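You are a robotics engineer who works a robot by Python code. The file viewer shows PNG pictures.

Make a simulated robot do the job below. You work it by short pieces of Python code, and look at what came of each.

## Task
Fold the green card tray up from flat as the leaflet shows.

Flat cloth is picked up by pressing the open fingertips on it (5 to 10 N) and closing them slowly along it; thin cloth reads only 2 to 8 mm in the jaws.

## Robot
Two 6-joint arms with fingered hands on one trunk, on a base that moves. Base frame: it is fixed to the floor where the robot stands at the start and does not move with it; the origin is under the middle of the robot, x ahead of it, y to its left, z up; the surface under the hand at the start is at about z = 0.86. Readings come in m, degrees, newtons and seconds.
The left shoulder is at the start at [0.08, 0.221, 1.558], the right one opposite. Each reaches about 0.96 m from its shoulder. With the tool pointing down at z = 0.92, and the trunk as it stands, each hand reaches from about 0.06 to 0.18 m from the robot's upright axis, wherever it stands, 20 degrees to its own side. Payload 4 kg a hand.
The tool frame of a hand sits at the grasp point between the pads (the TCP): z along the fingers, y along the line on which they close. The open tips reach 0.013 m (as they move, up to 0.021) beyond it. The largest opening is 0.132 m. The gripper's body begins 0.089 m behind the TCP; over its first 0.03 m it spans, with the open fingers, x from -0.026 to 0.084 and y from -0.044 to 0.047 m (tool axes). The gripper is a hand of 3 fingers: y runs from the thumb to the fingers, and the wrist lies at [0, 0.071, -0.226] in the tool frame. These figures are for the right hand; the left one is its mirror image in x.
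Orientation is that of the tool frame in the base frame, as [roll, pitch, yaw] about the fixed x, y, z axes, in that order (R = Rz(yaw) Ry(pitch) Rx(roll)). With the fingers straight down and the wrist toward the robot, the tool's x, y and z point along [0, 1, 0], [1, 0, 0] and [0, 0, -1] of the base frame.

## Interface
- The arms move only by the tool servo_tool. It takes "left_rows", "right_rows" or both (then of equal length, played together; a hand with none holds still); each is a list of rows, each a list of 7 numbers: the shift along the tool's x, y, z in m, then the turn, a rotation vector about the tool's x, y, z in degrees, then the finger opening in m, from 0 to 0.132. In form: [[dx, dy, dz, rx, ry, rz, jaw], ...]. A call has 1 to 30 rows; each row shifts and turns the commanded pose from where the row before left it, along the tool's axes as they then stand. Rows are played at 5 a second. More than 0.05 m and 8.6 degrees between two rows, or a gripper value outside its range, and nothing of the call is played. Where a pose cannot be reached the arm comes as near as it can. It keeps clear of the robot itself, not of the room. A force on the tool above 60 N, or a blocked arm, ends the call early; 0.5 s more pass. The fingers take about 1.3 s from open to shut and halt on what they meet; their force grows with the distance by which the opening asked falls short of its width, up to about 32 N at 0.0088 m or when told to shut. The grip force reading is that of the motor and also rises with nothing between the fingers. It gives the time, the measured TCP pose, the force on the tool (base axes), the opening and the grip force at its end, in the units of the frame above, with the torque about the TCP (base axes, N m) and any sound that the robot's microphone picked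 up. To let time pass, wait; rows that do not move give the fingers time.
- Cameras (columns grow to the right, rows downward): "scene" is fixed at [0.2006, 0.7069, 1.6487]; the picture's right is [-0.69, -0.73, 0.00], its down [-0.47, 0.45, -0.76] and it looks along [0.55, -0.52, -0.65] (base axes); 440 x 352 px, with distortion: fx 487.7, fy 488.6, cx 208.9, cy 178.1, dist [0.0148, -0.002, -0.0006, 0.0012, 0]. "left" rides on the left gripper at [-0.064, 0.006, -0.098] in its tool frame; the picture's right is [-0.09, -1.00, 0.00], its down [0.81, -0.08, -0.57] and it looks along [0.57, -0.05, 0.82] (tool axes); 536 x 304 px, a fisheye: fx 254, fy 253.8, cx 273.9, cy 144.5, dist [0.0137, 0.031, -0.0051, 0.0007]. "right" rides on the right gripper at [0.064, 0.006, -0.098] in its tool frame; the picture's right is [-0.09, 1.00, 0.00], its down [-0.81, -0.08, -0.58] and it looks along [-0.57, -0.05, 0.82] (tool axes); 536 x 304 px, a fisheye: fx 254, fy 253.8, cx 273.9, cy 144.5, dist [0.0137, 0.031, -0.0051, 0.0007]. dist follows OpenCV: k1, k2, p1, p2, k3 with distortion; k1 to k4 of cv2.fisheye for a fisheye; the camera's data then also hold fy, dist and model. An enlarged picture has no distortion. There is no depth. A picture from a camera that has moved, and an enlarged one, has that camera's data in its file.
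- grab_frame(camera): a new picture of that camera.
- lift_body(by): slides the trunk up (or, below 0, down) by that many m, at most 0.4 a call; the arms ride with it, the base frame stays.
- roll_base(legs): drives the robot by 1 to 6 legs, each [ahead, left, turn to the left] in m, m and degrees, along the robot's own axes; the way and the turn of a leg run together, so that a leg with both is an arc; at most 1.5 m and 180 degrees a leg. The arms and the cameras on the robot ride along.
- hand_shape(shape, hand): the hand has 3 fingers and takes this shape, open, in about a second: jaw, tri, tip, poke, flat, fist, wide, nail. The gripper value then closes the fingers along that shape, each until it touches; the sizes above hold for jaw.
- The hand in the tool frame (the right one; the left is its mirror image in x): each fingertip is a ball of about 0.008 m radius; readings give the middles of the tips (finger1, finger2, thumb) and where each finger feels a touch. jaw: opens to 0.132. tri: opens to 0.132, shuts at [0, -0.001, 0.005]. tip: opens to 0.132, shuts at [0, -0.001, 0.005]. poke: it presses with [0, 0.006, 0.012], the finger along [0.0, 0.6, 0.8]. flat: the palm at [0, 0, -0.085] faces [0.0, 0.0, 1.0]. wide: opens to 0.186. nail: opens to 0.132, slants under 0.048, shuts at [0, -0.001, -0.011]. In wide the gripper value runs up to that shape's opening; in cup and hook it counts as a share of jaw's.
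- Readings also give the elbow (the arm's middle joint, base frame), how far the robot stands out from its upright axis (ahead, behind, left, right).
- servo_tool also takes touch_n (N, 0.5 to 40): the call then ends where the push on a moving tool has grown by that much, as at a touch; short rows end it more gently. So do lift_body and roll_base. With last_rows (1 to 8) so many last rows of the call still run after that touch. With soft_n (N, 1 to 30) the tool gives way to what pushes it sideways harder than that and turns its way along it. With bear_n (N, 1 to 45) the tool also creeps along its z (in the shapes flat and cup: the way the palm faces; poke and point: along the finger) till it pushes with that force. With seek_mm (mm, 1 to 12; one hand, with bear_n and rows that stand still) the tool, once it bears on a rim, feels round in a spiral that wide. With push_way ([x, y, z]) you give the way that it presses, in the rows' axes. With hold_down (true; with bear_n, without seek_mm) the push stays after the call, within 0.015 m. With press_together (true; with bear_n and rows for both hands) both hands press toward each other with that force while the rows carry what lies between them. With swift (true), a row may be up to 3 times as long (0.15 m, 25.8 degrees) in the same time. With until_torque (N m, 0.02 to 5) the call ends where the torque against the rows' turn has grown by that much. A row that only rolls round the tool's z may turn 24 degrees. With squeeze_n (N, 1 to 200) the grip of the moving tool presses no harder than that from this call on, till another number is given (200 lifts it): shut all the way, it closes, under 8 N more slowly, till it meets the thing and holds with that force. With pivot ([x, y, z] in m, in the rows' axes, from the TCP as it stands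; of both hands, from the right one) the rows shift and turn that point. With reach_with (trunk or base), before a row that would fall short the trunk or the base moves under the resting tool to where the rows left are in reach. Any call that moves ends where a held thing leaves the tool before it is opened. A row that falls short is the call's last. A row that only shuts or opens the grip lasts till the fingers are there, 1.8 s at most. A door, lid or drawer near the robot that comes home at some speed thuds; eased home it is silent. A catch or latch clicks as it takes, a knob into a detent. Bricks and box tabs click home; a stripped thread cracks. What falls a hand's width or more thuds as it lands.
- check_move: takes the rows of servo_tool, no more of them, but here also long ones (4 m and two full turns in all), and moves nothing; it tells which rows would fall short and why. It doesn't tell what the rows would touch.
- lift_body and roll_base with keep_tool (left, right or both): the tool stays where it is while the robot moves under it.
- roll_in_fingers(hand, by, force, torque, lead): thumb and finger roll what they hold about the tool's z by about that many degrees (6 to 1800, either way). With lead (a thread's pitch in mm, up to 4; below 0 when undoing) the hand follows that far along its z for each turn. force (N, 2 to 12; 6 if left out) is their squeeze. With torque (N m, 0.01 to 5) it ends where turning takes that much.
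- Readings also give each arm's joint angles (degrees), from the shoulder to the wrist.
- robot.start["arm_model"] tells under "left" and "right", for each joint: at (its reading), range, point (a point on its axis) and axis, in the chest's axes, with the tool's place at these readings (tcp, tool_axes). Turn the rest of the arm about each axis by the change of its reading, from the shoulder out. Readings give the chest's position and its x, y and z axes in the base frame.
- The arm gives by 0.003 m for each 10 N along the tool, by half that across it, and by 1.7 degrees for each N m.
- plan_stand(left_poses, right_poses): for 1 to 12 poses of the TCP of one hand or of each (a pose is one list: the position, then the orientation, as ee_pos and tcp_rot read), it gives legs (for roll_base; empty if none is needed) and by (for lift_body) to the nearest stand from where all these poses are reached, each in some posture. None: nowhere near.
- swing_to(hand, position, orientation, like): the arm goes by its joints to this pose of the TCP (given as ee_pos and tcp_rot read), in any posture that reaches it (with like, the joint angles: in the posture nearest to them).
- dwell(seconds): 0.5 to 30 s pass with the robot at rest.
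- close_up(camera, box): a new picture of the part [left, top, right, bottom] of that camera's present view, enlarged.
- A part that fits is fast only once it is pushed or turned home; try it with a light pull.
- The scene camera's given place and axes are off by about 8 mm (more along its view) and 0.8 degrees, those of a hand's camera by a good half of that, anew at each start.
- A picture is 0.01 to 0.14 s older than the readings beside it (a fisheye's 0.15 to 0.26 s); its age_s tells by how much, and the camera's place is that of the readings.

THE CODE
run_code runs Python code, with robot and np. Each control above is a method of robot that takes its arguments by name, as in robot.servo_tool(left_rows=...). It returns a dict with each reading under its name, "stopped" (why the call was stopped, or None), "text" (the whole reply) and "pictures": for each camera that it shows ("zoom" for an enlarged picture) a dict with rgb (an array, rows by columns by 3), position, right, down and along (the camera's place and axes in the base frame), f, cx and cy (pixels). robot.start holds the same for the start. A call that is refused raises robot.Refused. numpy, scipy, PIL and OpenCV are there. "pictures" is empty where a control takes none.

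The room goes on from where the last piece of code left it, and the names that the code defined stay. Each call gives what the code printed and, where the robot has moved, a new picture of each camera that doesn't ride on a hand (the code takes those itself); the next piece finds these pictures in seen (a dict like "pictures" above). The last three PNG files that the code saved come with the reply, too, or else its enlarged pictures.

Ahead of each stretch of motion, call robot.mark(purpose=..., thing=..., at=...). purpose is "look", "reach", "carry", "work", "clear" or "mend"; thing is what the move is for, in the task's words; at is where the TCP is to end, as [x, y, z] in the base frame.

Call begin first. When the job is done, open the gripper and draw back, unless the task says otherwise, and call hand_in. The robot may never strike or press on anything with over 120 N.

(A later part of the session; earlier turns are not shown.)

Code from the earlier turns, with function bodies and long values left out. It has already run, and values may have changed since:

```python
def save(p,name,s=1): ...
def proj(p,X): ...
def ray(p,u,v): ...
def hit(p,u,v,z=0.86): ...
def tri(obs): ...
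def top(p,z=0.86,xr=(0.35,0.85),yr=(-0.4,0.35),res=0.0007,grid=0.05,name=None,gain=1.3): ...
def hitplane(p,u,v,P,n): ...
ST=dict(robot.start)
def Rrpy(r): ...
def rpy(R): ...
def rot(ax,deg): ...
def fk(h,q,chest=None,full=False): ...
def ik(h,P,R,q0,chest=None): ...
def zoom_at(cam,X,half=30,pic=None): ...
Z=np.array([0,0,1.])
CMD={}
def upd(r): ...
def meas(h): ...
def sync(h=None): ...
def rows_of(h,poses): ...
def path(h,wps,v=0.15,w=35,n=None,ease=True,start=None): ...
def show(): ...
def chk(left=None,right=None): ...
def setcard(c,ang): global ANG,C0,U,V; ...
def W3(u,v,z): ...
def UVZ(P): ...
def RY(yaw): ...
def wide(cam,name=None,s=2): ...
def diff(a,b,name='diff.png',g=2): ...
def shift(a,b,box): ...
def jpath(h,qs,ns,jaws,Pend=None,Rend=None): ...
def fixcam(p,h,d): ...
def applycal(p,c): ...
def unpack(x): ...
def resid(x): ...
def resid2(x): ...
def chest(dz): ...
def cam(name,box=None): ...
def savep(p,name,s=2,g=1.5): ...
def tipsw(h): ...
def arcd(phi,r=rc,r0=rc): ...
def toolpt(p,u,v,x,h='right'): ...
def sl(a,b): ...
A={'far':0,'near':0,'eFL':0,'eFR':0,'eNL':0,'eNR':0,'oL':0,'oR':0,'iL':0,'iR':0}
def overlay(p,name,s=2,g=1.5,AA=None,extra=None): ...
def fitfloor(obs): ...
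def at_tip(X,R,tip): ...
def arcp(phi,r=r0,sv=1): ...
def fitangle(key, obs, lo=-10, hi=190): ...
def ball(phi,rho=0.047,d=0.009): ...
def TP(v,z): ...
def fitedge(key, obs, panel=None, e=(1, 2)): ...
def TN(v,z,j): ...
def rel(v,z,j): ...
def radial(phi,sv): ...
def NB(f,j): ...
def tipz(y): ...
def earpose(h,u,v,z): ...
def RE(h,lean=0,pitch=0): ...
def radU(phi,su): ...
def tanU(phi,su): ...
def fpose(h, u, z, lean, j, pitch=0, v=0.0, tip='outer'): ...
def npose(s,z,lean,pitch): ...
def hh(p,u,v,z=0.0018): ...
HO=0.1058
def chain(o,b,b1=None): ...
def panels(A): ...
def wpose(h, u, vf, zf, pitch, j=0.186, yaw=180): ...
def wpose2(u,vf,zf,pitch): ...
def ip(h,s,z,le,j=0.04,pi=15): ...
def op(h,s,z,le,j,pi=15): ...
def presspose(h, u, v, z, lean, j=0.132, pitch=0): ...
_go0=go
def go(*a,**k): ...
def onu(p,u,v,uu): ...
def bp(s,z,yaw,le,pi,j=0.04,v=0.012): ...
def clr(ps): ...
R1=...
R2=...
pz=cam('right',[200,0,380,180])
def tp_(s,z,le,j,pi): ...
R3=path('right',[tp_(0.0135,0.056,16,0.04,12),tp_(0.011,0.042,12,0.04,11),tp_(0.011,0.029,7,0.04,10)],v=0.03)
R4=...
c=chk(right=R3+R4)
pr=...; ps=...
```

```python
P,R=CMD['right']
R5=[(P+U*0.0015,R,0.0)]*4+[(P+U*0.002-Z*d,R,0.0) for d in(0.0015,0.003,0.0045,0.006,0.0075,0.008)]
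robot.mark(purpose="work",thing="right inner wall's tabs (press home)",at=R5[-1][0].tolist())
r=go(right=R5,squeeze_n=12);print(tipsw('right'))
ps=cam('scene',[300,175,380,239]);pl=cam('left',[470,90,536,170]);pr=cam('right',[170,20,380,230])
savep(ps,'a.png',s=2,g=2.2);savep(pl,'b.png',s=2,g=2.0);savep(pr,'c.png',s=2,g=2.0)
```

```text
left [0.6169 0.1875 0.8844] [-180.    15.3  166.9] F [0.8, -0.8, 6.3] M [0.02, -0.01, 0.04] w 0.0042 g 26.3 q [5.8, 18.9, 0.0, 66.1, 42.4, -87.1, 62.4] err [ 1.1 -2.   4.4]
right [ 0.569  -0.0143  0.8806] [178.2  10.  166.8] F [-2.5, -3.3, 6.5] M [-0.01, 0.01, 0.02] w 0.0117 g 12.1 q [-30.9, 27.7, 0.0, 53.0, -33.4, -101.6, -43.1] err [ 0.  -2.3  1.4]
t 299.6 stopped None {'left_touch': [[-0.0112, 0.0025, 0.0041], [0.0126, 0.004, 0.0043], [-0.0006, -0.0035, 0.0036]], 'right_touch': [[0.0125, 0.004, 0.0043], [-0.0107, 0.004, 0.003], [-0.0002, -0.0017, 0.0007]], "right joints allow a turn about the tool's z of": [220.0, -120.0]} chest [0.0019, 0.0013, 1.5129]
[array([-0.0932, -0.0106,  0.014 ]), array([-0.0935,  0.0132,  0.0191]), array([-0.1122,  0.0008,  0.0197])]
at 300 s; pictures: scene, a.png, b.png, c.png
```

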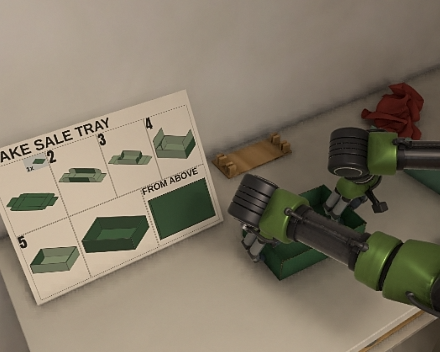

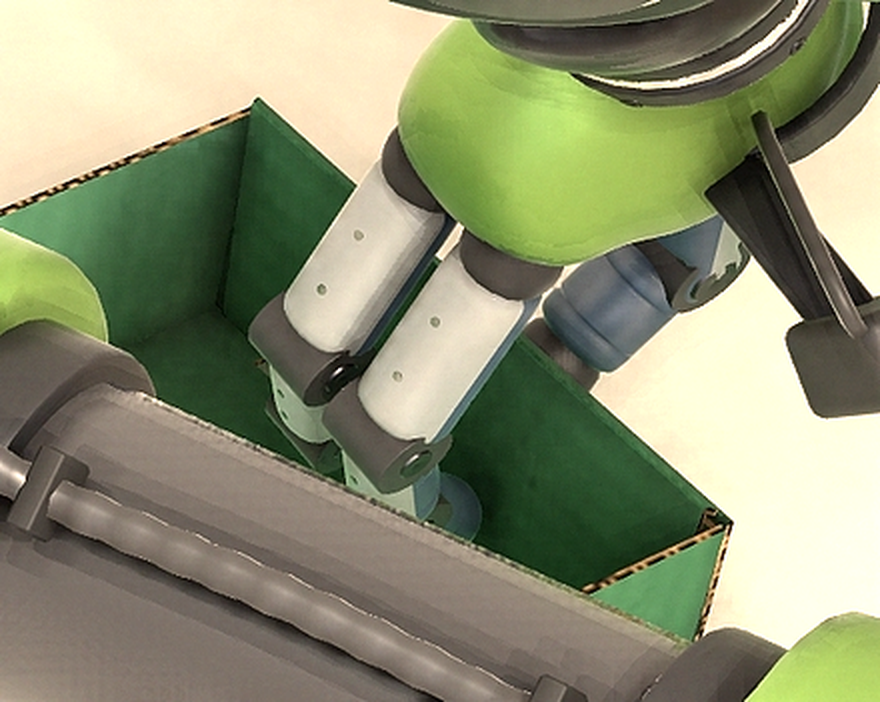

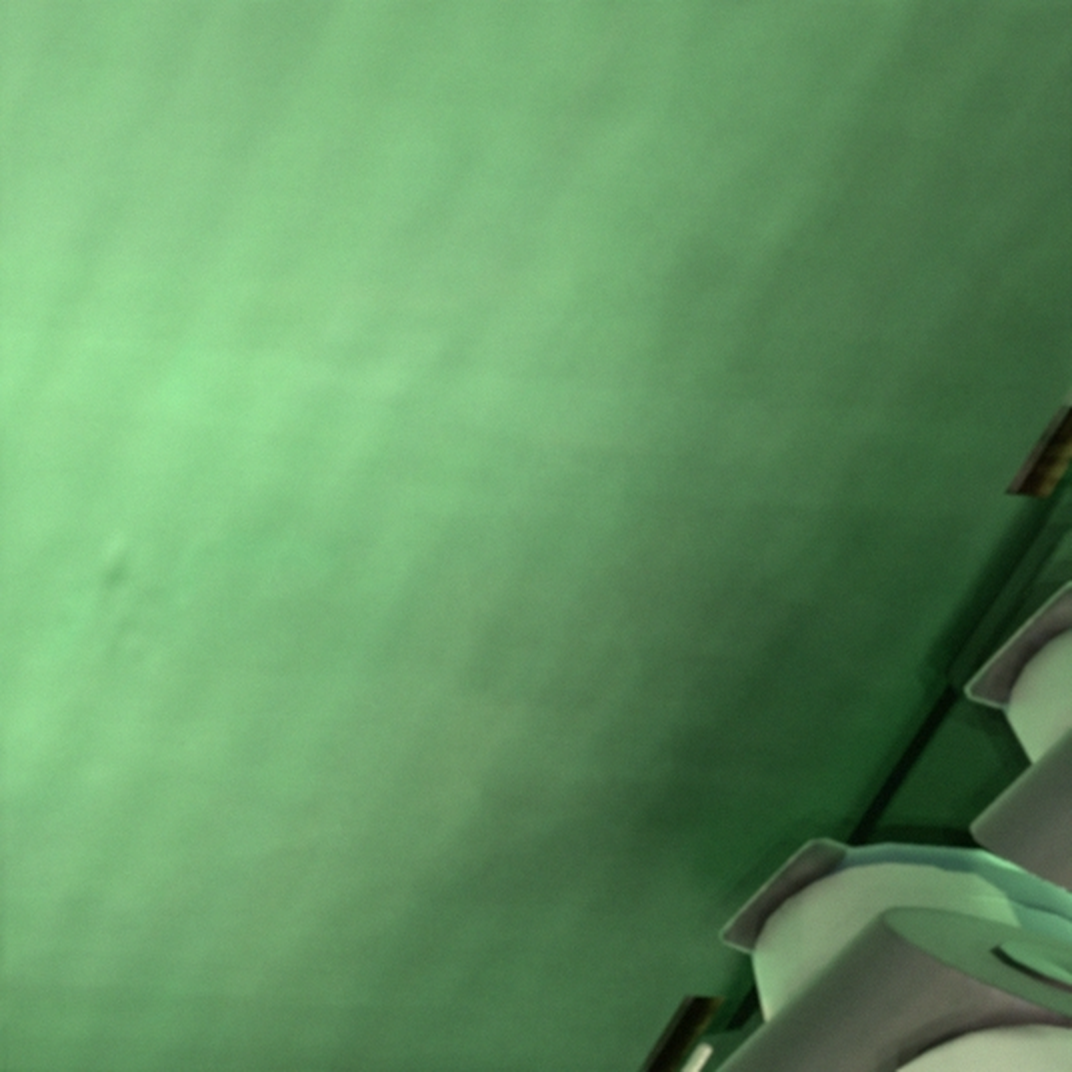

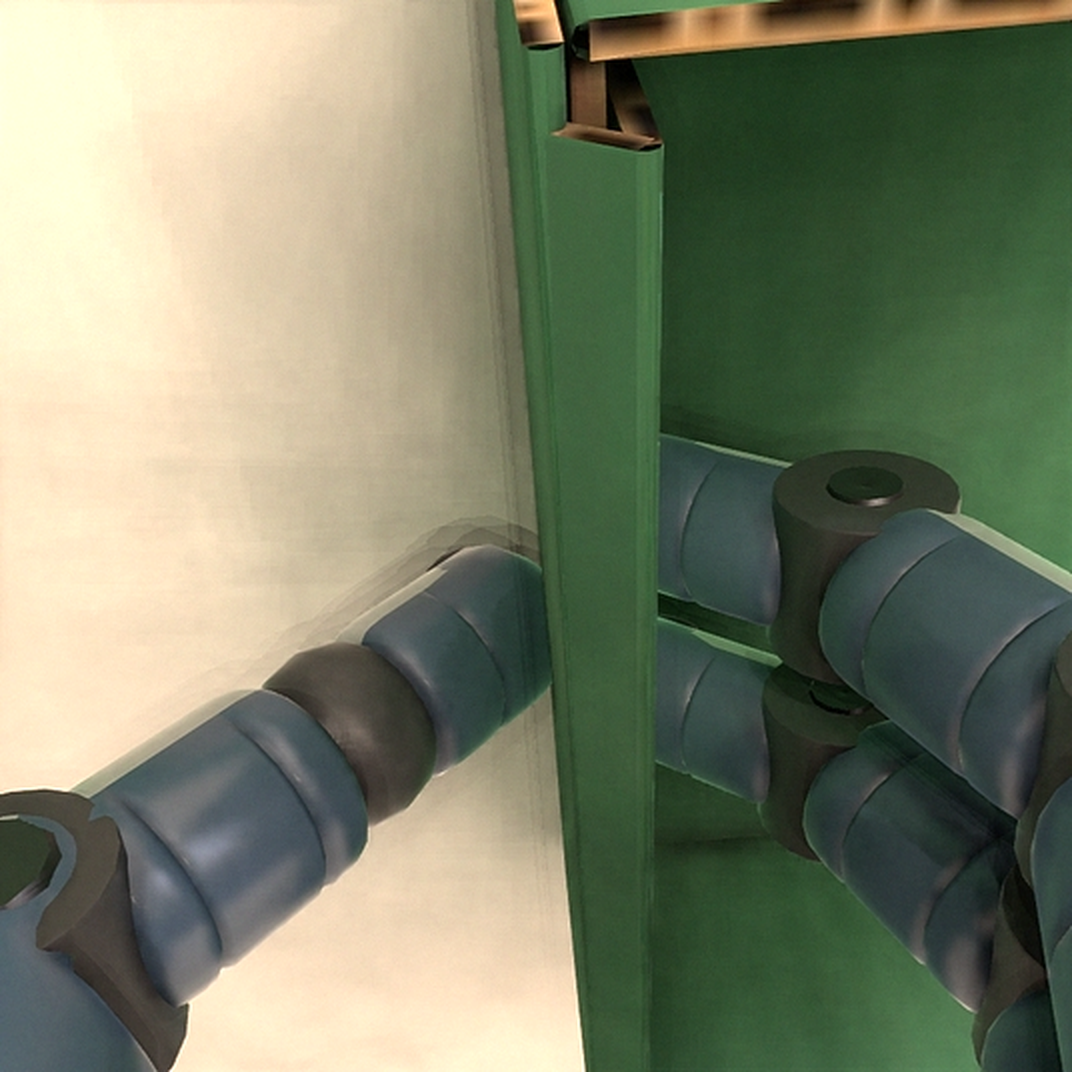

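```python
def lt(u,v,z,le=8,pi=0,j=0.075):
    R=rot(U,-pi)@rot(V,-le)@RY(90)
    return (at_tip(W3(u,v,z),R,[0,-(j/2+0.009),0.004]),R,j)
print(hh(pr,660,400,0.063),hh(pr,548,400,0.0595),hh(pr,660,900,0.063))
sync('left');PL,RL=CMD['left']
L0=[(PL,RL,0.014),(PL+Z*0.006,RL,0.026)]
Lp=L0+path('left',[(PL+Z*0.055,RL,0.026),lt(0.0,0.035,0.092,6,6,0.06),lt(-0.098,0.05,0.083)],start=L0[-1],v=0.12)
c=chk(left=Lp+[lt(-0.101,0.05,0.07),lt(-0.101,0.05,0.058)]);print(len(Lp))
print(ik('left',*lt(-0.101,0.05,0.06)[:2],ST['left_joint angles']))
```

```text
[-0.099  -0.0565  0.063 ] [-0.104  -0.0549  0.0595] [-0.099  -0.0148  0.063 ]
every row is in reach
left fingertips at the last pose, as now bent (base frame): [[0.64, 0.029, 0.906], [0.617, 0.035, 0.907], [0.624, 0.015, 0.911]]
13
(array([ -9.96295853,  36.92654643,   0.        ,  41.40805699,
        48.19430258, -84.6374274 ,  79.27758757]), np.float64(3.439253984090678e-13))
at 300 s; pictures: scene
```

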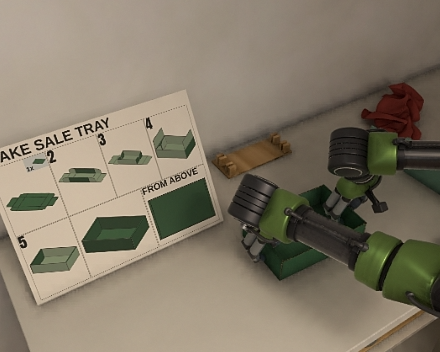

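```python
Pt=lt(-0.1005,0.05,0.079)
Lp=[(PL,RL,0.0)]*2+L0+path('left',[(PL+Z*0.055,RL,0.026),lt(0.0,0.035,0.092,6,6,0.06),lt(-0.09,0.049,0.086),Pt],start=L0[-1],v=0.12)
P,R=CMD['right']
robot.mark(purpose="reach",thing="top of the right inner wall",at=Pt[0].tolist())
go(left=Lp,right=[(P-U*0.001,R,0.0)],squeeze_n=24);print(tipsw('left'),tipsw('right'))
ps=cam('scene');pl=cam('left');pr=cam('right',[170,0,380,230])
savep(ps,'a.png',s=2,g=1.8);savep(pl,'b.png',s=2,g=2.0);savep(pr,'c.png',s=2,g=2.0)
```

```text
left [0.6262 0.0244 0.9331] [-172.    -0.2  166.9] F [0.2, 0.5, 0.3] M [0.01, -0.03, -0.03] w 0.0748 g 0.1 q [-9.8, 33.5, 0.0, 50.7, 47.8, -88.6, 83.6] err [-2.   1.5 -3.4]
right [ 0.5695 -0.0144  0.8797] [177.8  10.1 166.9] F [0.2, -0.5, 3.1] M [0.05, -0.02, 0.01] w 0.0107 g 23.8 q [-30.9, 27.5, 0.0, 53.5, -33.3, -101.6, -43.3] err [ 0.8 -1.4  0.5]
t 303.9 stopped None {'right_touch': [[0.0118, 0.0039, 0.0039], [-0.0105, 0.0039, 0.0028], [0.0004, -0.0016, 0.0009]], "left joints allow a turn about the tool's z of": [40.0, -30.0], "right joints allow a turn about the tool's z of": [10.0, -120.0]} chest [0.0044, 0.0007, 1.5131]
[array([-0.0097,  0.0602,  0.0615]), array([-0.009 ,  0.0353,  0.0611]), array([-0.0993,  0.0477,  0.0749])] [array([-0.094 , -0.0098,  0.0144]), array([-0.0935,  0.0136,  0.0183]), array([-0.1122,  0.0013,  0.0187])]
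at 304 s; pictures: scene, a.png, b.png, c.png
```

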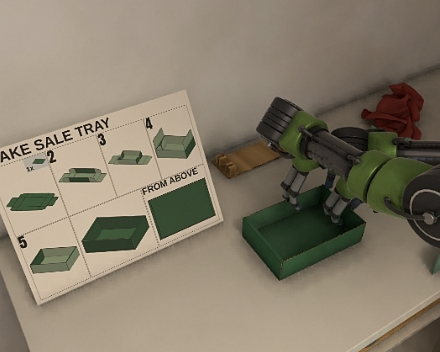

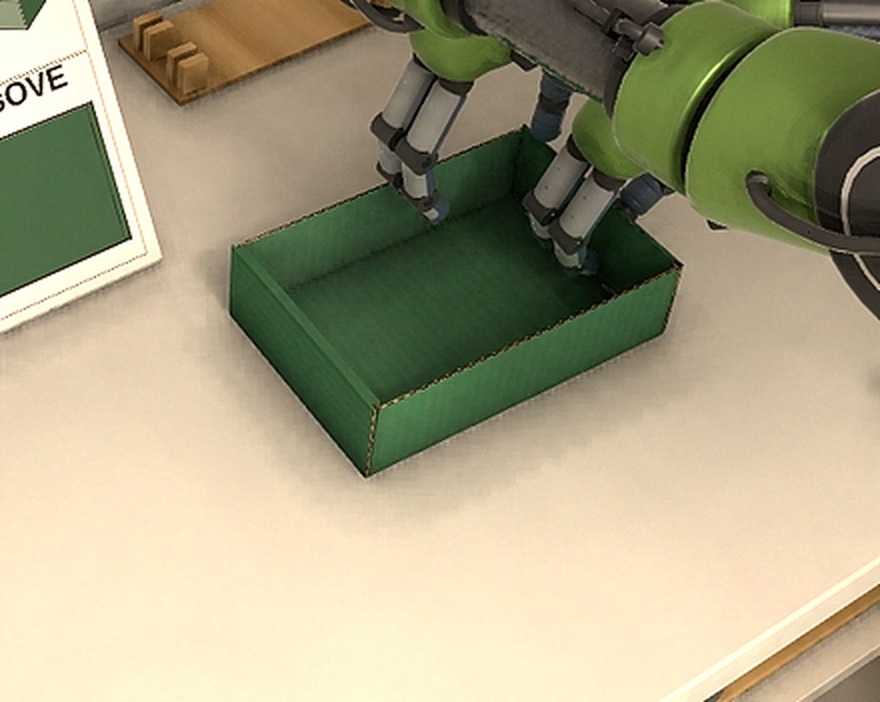

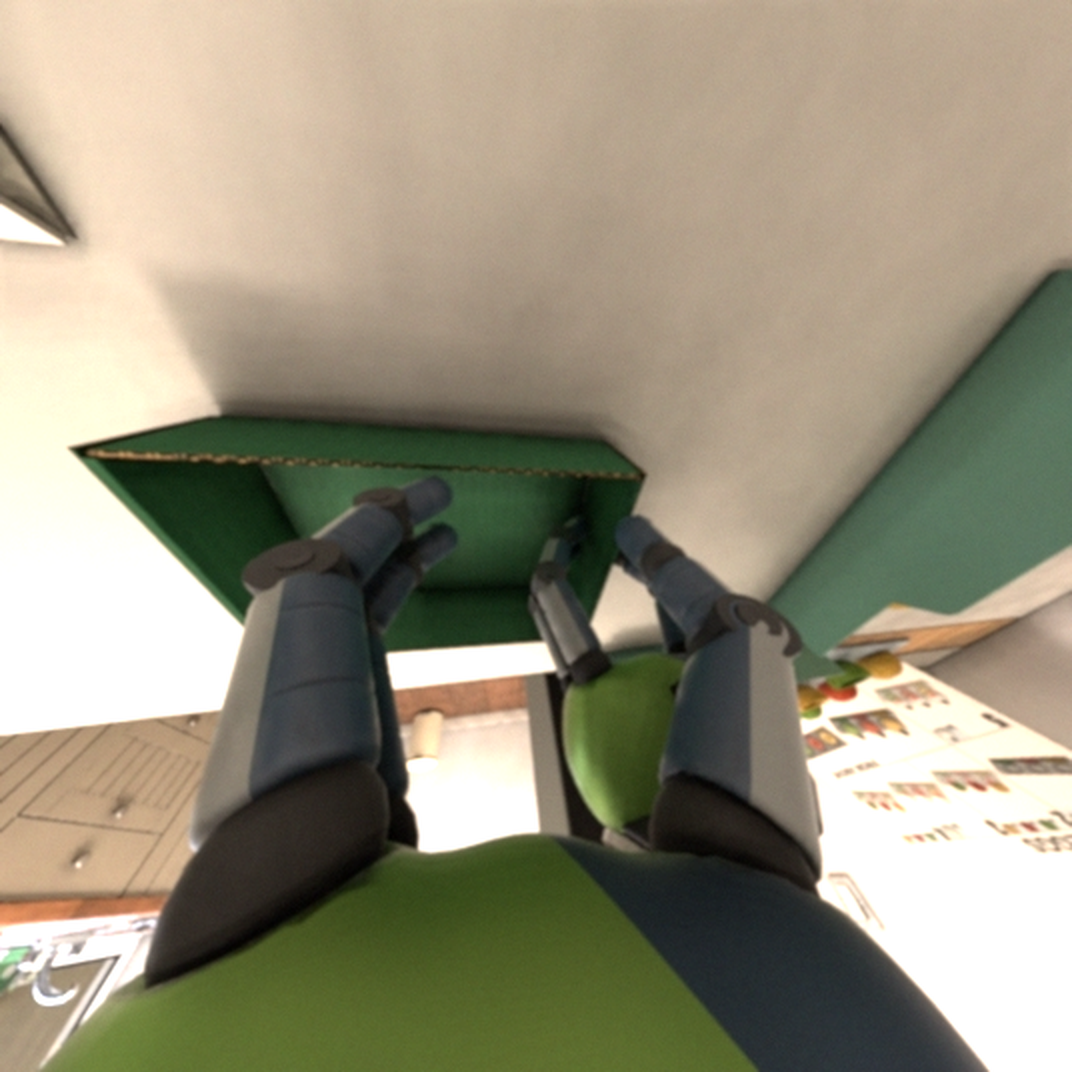

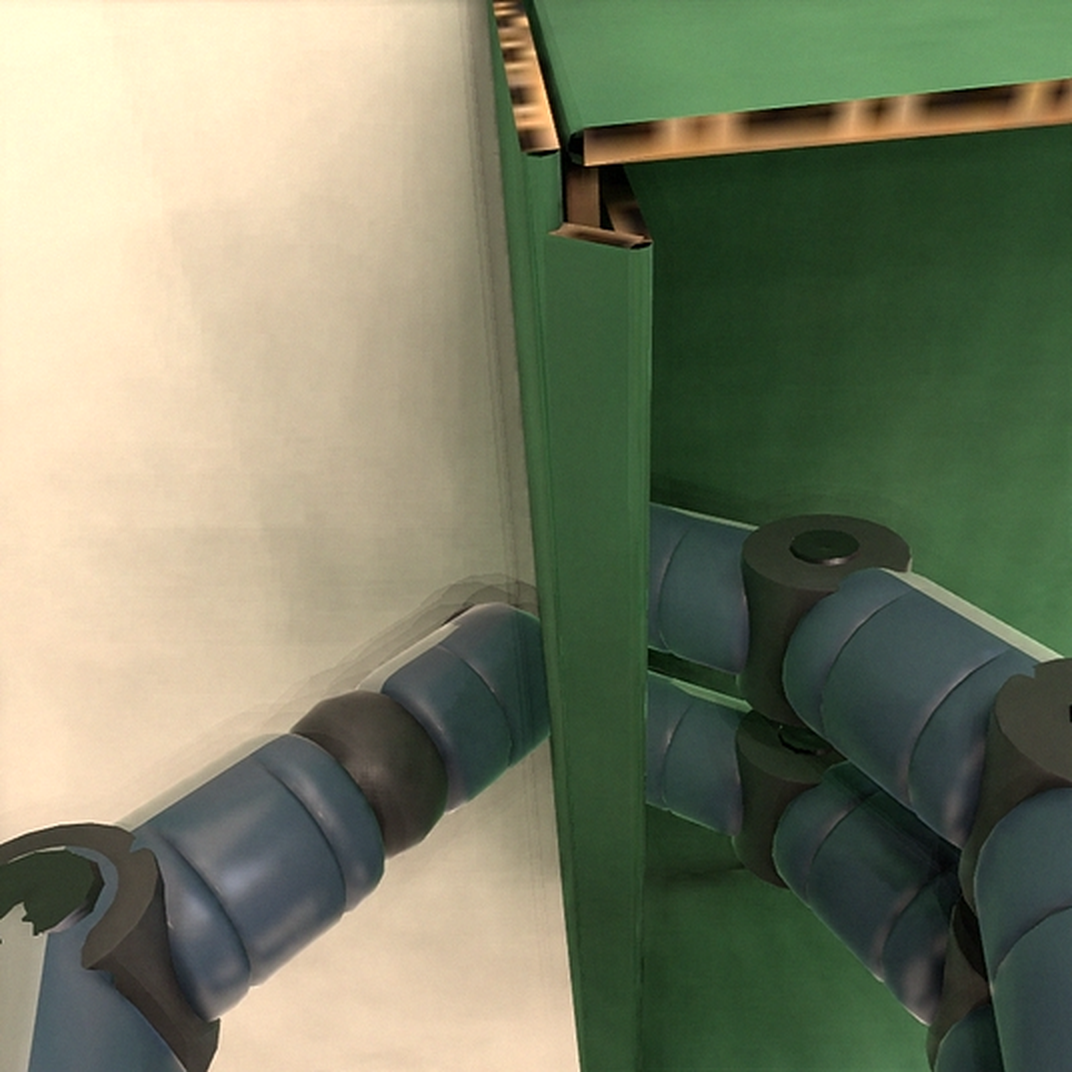

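```python
pr=cam('right',[215,150,335,270]);savep(pr,'a.png',s=2,g=2.0)
pl=cam('left',[320,70,430,180]);savep(pl,'b.png',s=2,g=2.0)
print(UVZ(pr['position']),UVZ(pl['position']))
```

```text
[-0.10489028 -0.0835269   0.10642336] [-0.03591384  0.11164473  0.16259635]
at 304 s; pictures: a.png, b.png
```

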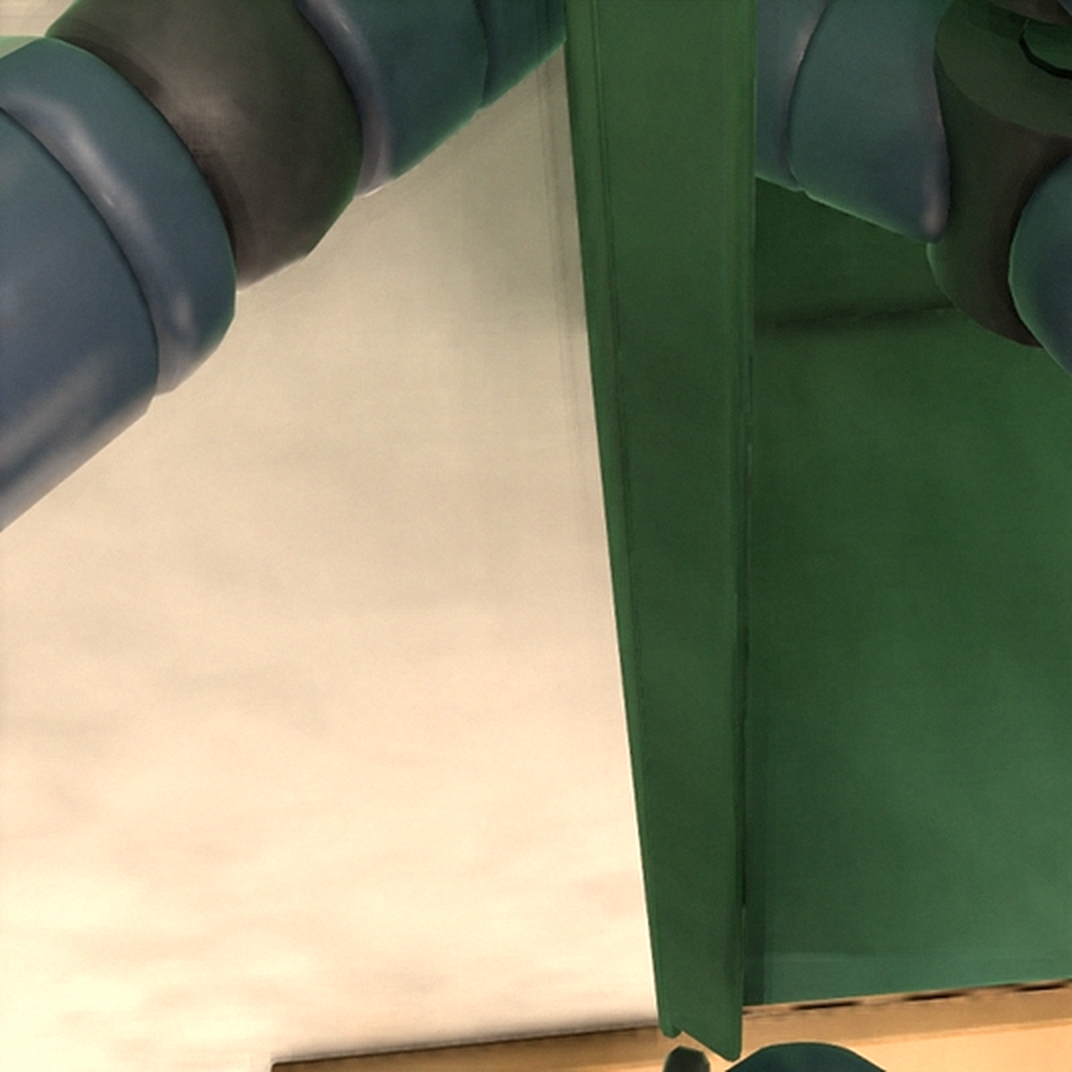

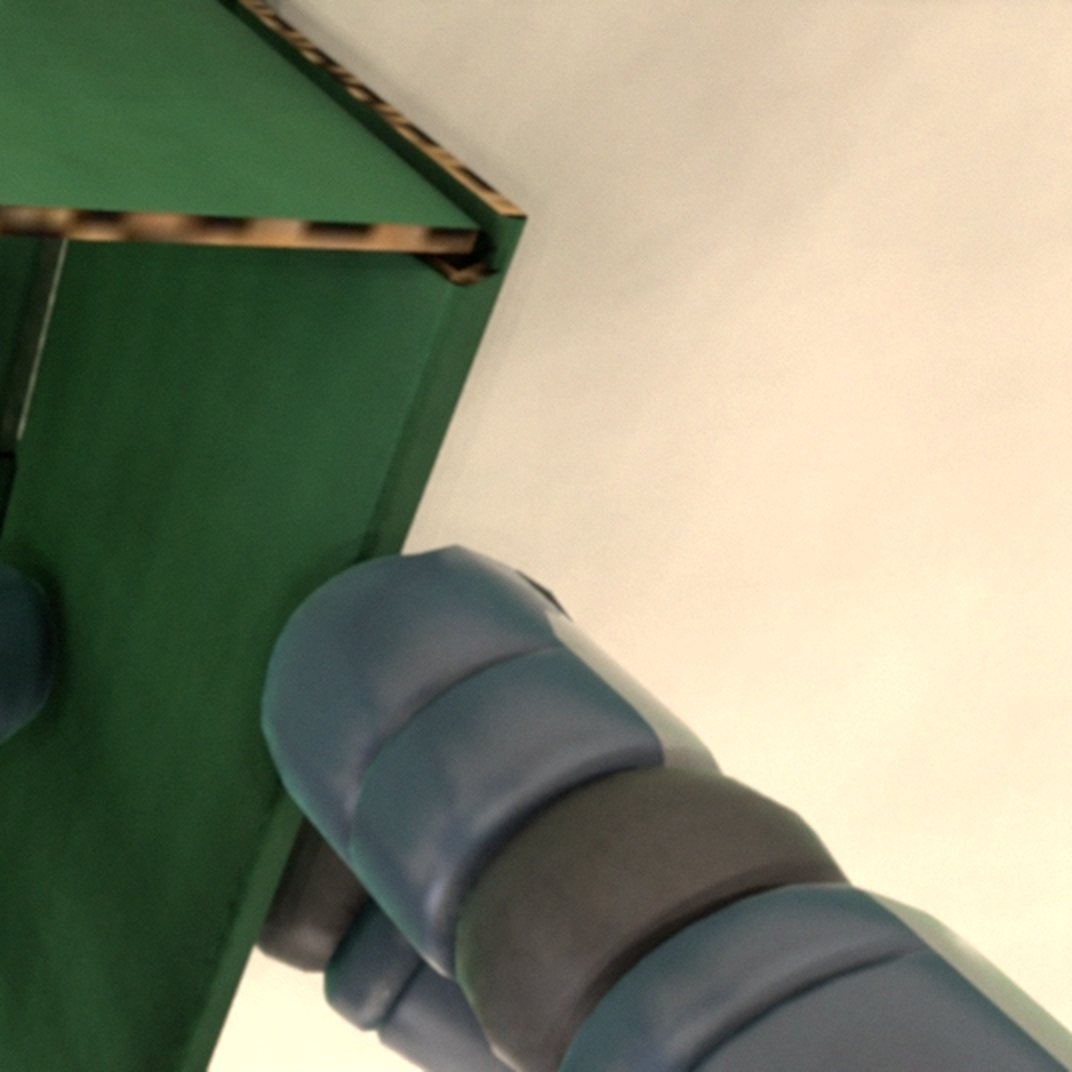

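```python
import inspect
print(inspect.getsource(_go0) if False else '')
print(tipsw('left'),tipsw('right'))
ps=cam('scene');savep(ps,'s.png',2,1.3)
pr=cam('right');savep(pr,'r.png',2,1.5)
pl=cam('left');savep(pl,'l.png',2,1.5)
print(ps['rgb'].shape,pr['rgb'].shape)
```

```text
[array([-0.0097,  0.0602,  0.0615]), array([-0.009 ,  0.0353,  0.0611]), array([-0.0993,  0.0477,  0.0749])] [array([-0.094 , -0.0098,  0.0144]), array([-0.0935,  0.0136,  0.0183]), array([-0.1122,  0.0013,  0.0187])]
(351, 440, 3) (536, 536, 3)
at 304 s; pictures: s.png, r.png, l.png
```

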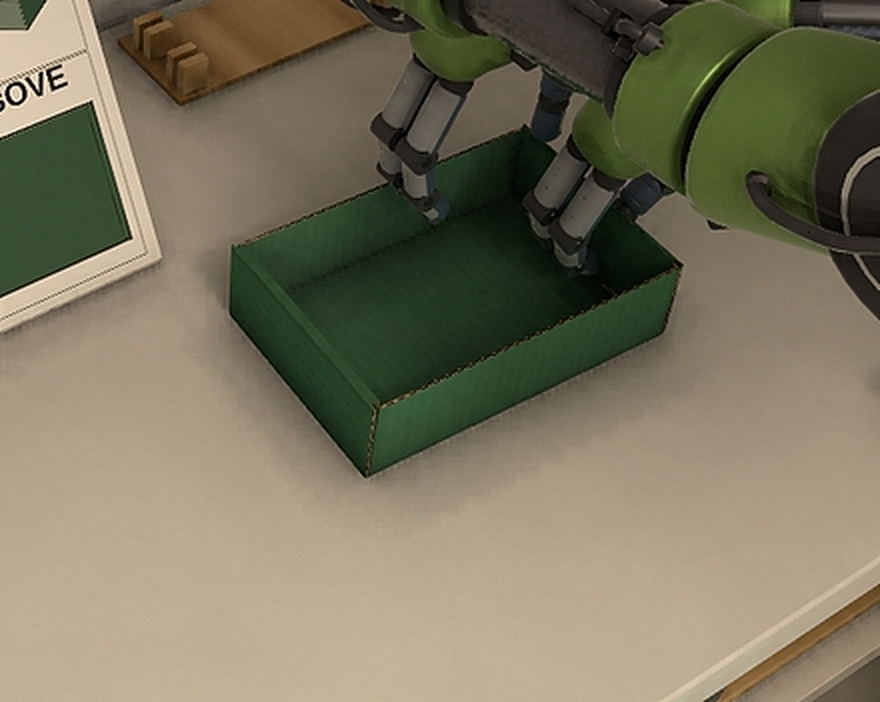

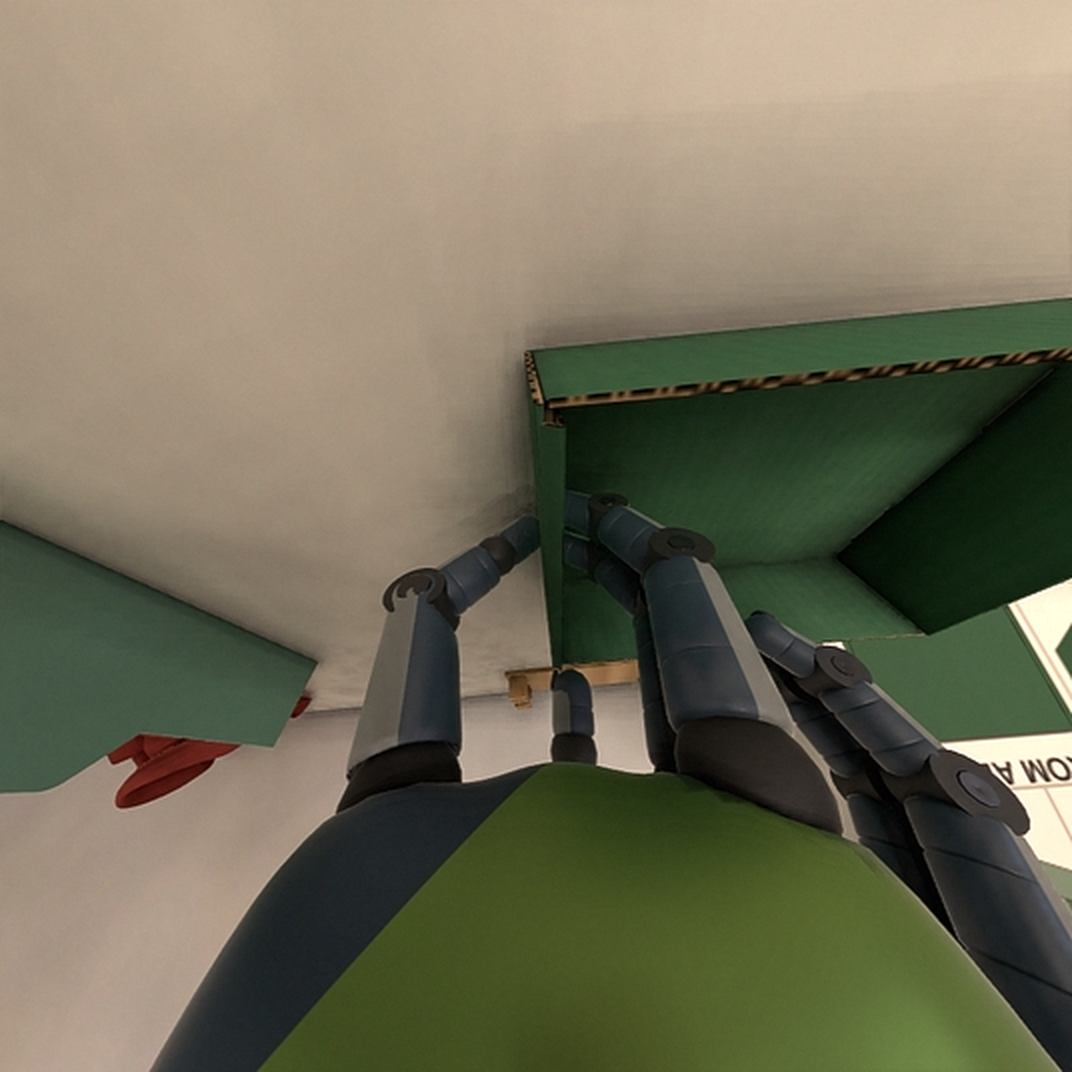

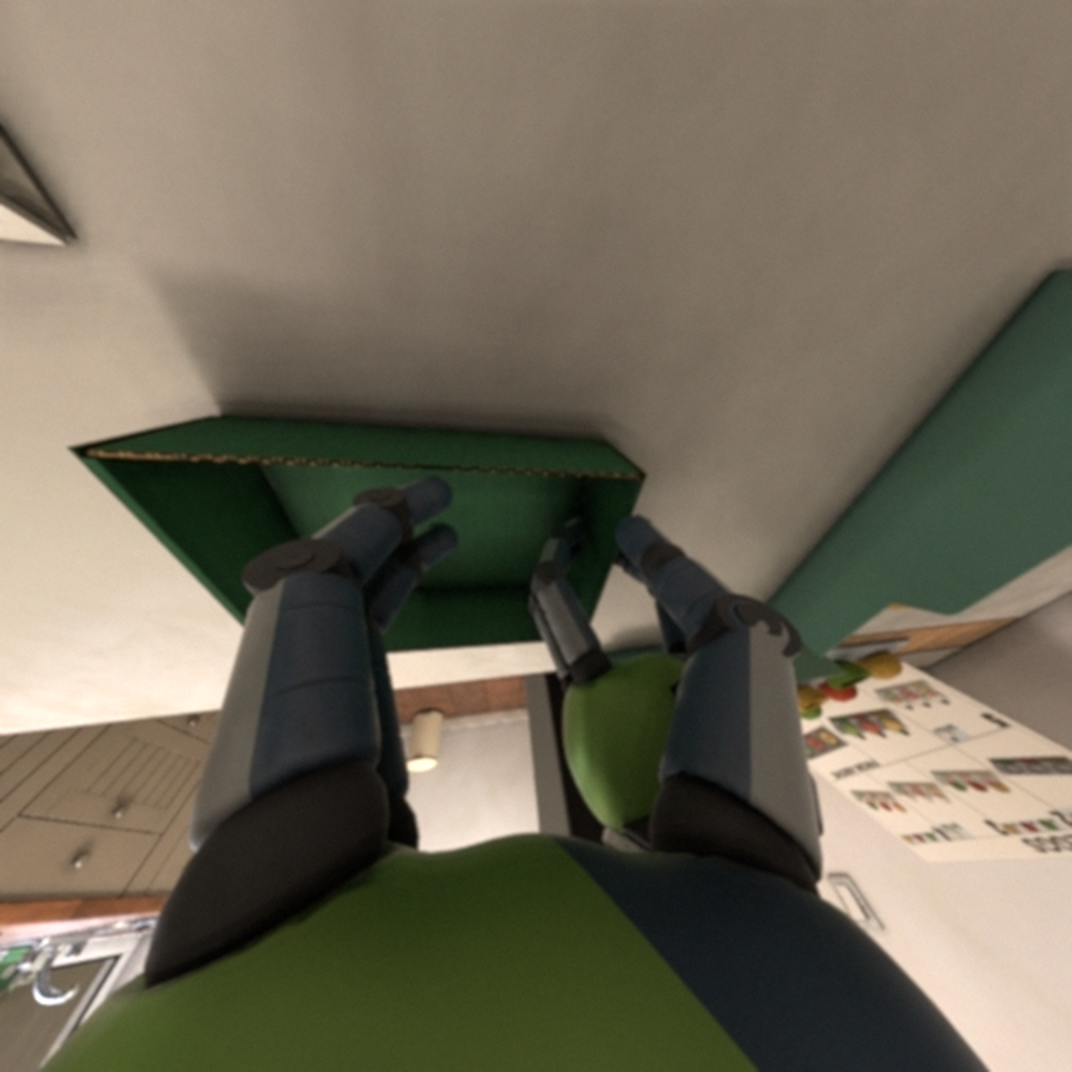

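```python
sync('left')
tg=lt(-0.1046,0.045,0.0725)
robot.mark(purpose='reach',thing='top of the right inner wall of the card tray',at=tg[0].round(4).tolist())
r=go(left=path('left',[tg],v=0.03,n=3),touch_n=4)
print(tipsw('left'),tipsw('right'))
pr=cam('right',[215,150,335,270]);savep(pr,'r.png',2,1.5)
pr2=cam('right',[220,50,340,170]);savep(pr2,'r2.png',2,1.8)
```

```text
left [0.6245 0.0205 0.9307] [-1.720e+02 -1.000e-01  1.669e+02] F [-0.9, -0.8, 0.5] M [0.01, -0.03, -0.01] w 0.0749 g 0.1 q [-10.3, 33.1, 0.0, 50.9, 47.9, -88.0, 83.6] err [2.1 0.4 0.7]
right [ 0.5695 -0.0145  0.8797] [177.8  10.1 166.9] F [-0.4, -0.2, 4.3] M [0.08, -0.01, 0.02] w 0.0107 g 23.4 q [-30.9, 27.5, 0.0, 53.5, -33.3, -101.6, -43.3] err [ 0.8 -1.5  0.5]
t 305.5 stopped None {'right_touch': [[0.0119, 0.004, 0.0038], [-0.0112, 0.0037, 0.004], [0.0001, -0.0026, 0.0006]], "left joints allow a turn about the tool's z of": [40.0, -20.0]} chest [0.0043, 0.0008, 1.5131]
[array([-0.0139,  0.0595,  0.0592]), array([-0.0132,  0.0346,  0.0587]), array([-0.1035,  0.0469,  0.0725])] [array([-0.0941, -0.0098,  0.0144]), array([-0.0936,  0.0137,  0.0183]), array([-0.1123,  0.0013,  0.0187])]
at 305 s; pictures: scene, r.png, r2.png
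```

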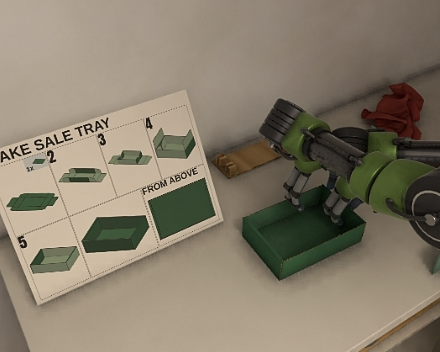

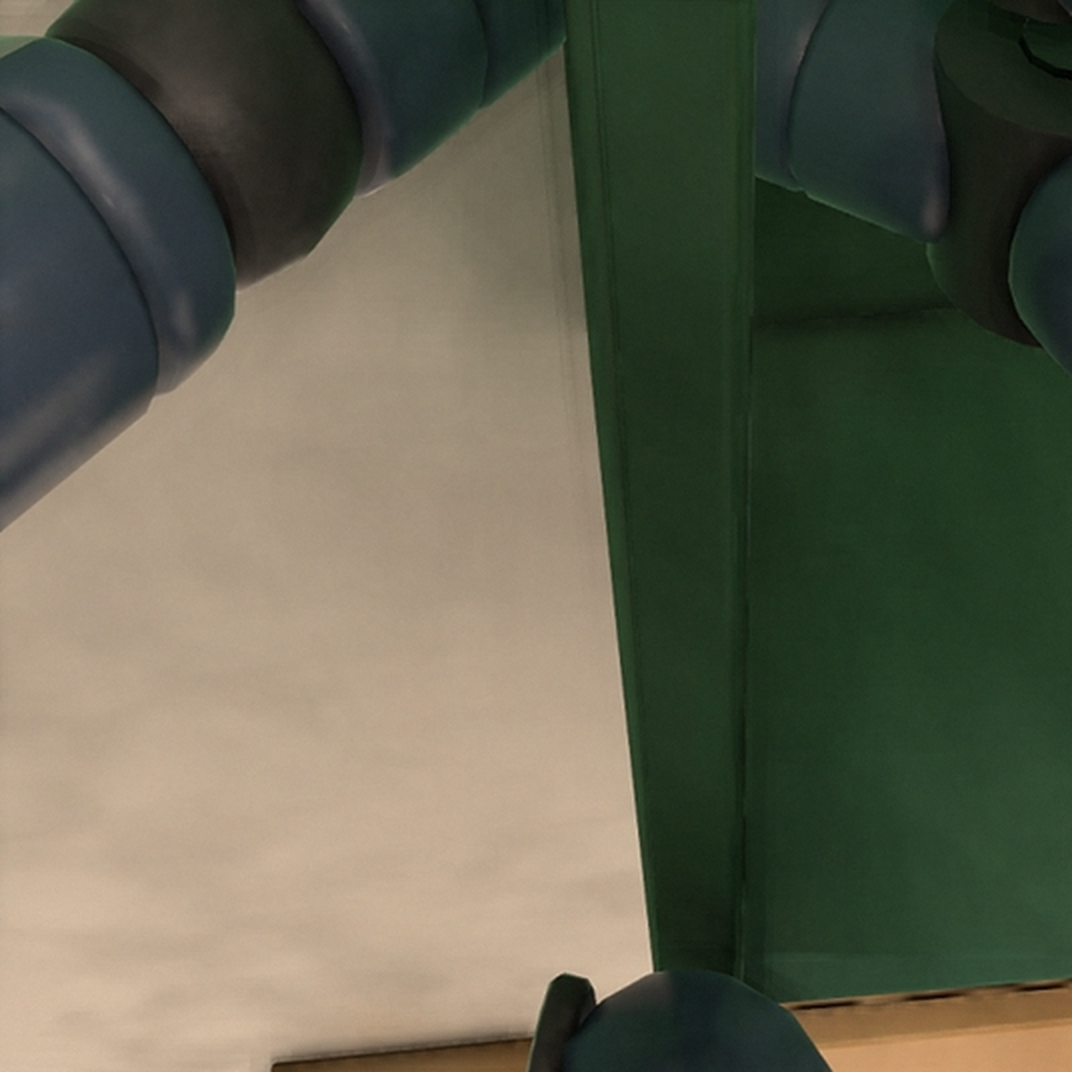

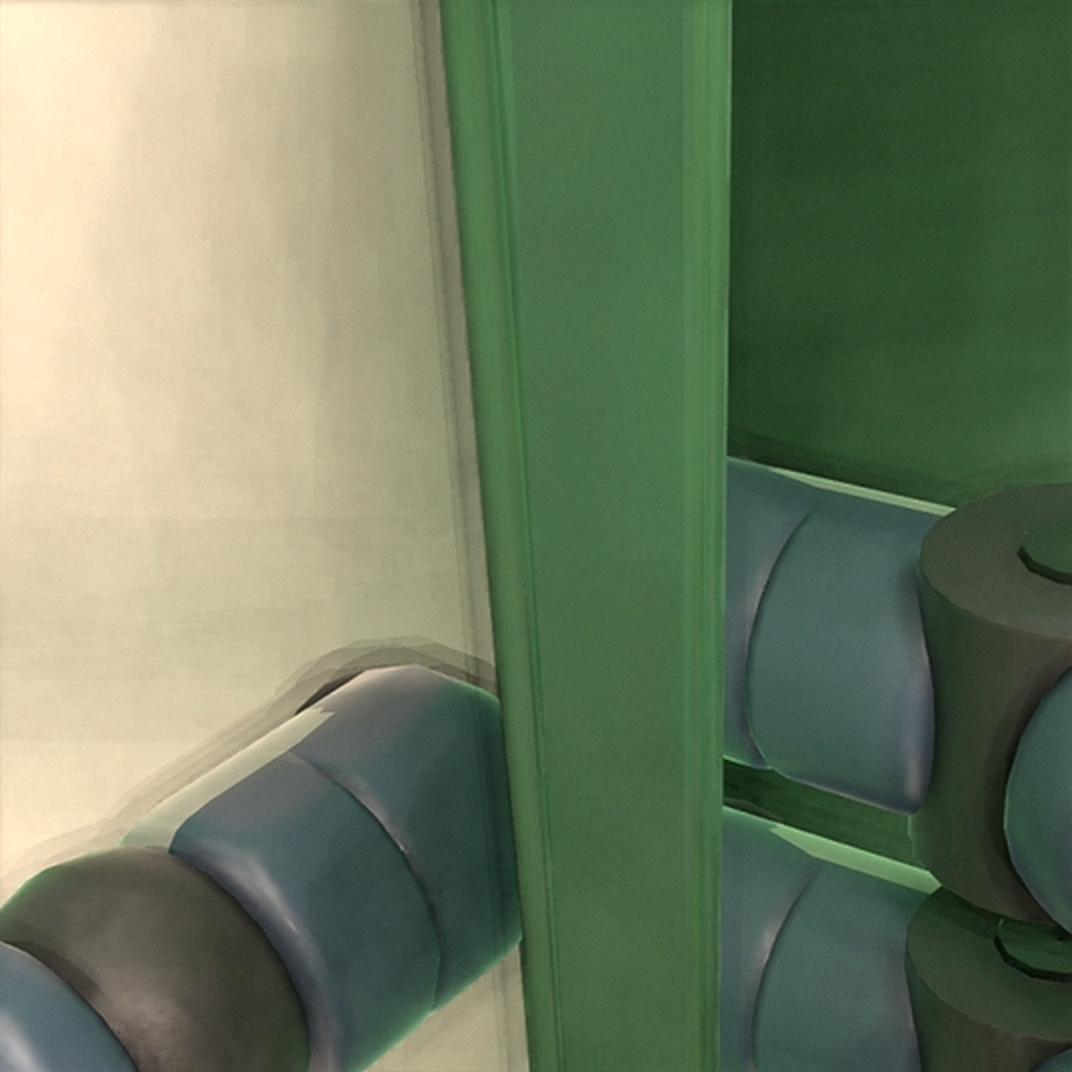

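```python
sync('left')
P,R=CMD['left']
robot.mark(purpose='work',thing='top of the right inner wall of the card tray',at=(P-0.005*Z).round(4).tolist())
P1=P+0.0004*U
r=go(left=[(P1,R,0.075)]*8,bear_n=24,push_way=(R.T@-Z).tolist(),hold_down=True)
print(tipsw('left'),tipsw('right'))
print(r['text'][:900])
pr=cam('right',[215,170,335,290]);savep(pr,'r.png',2,1.5)
pr2=cam('right',[230,10,330,110]);savep(pr2,'r2.png',2,1.8)
```

```text
left [0.6246 0.0181 0.8976] [-1.717e+02 -1.000e-01  1.670e+02] F [-3.5, -5.2, 3.6] M [-0.04, -0.03, 0.12] w 0.0688 g 1.9 q [-10.3, 35.8, 0.0, 40.4, 48.6, -82.7, 77.9] err [0. 0. 0.]
right [ 0.5708 -0.0117  0.8808] [177.8   9.9 167. ] F [2.8, 4.2, 2.7] M [0.09, 0.03, 0.08] w 0.0106 g 23.9 q [-30.9, 27.7, 0.0, 53.2, -33.2, -101.3, -43.2] err [2.1 1.3 1.6]
t 307.7 stopped None {'left_mean force': [-1.75, -4.49, 4.49], 'left_still pressing with': 24, 'left_touch': [[-0.0183, 0.0526, -0.0232], None, [-0.0005, -0.0423, 0.0008]], 'right_mean force': [1.4, 3.03, 2.63], 'right_touch': [[0.0113, 0.0055, 0.0033], [-0.0123, 0.0046, 0.0044], [-0.0002, -0.0006, 0.0008]], "left joints allow a turn about the tool's z of": [20.0, -20.0]} chest [0.0039, 0.0006, 1.5131]
[array([-0.0224,  0.06  ,  0.0277]), array([-0.0219,  0.0353,  0.0272]), array([-0.1082,  0.0484,  0.0409])] [array([-0.0911, -0.0092,  0.0156]), array([-0.0897,  0.0146,  0.0198]), array([-0.1071,  0.002 ,  0.0209])]
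time_s: 307.7
left_ee_pos: [0.6246, 0.0181, 0.8976]
left_tcp_rot: [-171.7, -0.1, 167.0]
left_contact_force: [-3.5, -5.2, 3.6]
left_mean force: [-1.75, -4.49, 4.49]
left_still pressing with: 24
left_moment: [-0.04, -0.03, 0.12]
left_width: 0.0688
left_finger_force: 1.9
left_shape: jaw
left_fingertips: [[-0.0125, 0.038, 0.0044], [0.0122, 0.0387, 0.0049], [-0.0007, -0.0487, 0.0038]]
left_touch: [[-0.0183, 0.0526, -0.0232], -, [-0.0005, -0.0423, 0.0008]]
left_joint angles: [-10.3, 35.8, 0.0, 40.4, 48.6, -82.7, 77.9]
left_elbow: [0.3259, 0.1766, 1.2309]
right_ee_pos: [0.5708, -0.0117, 0.8808]
right_tcp_rot: [177.8, 9.9, 167.0]
right_contact_force: [2.8, 4.2, 2.7]
right_mean force: [1.4, 3.03, 2.63]
right_moment: [0.09, 0.03, 0.08]
right_width: 0.0106
right_finger_force: 23.9
right_shape: wide
right_fingertips: [[0.0119, 0.0095, 0.0036], [-0.0123, 0.0108, 0.0036], [0.0, -0.0064, -0.0003]]
righ
at 308 s; pictures: scene, r.png, r2.png
```

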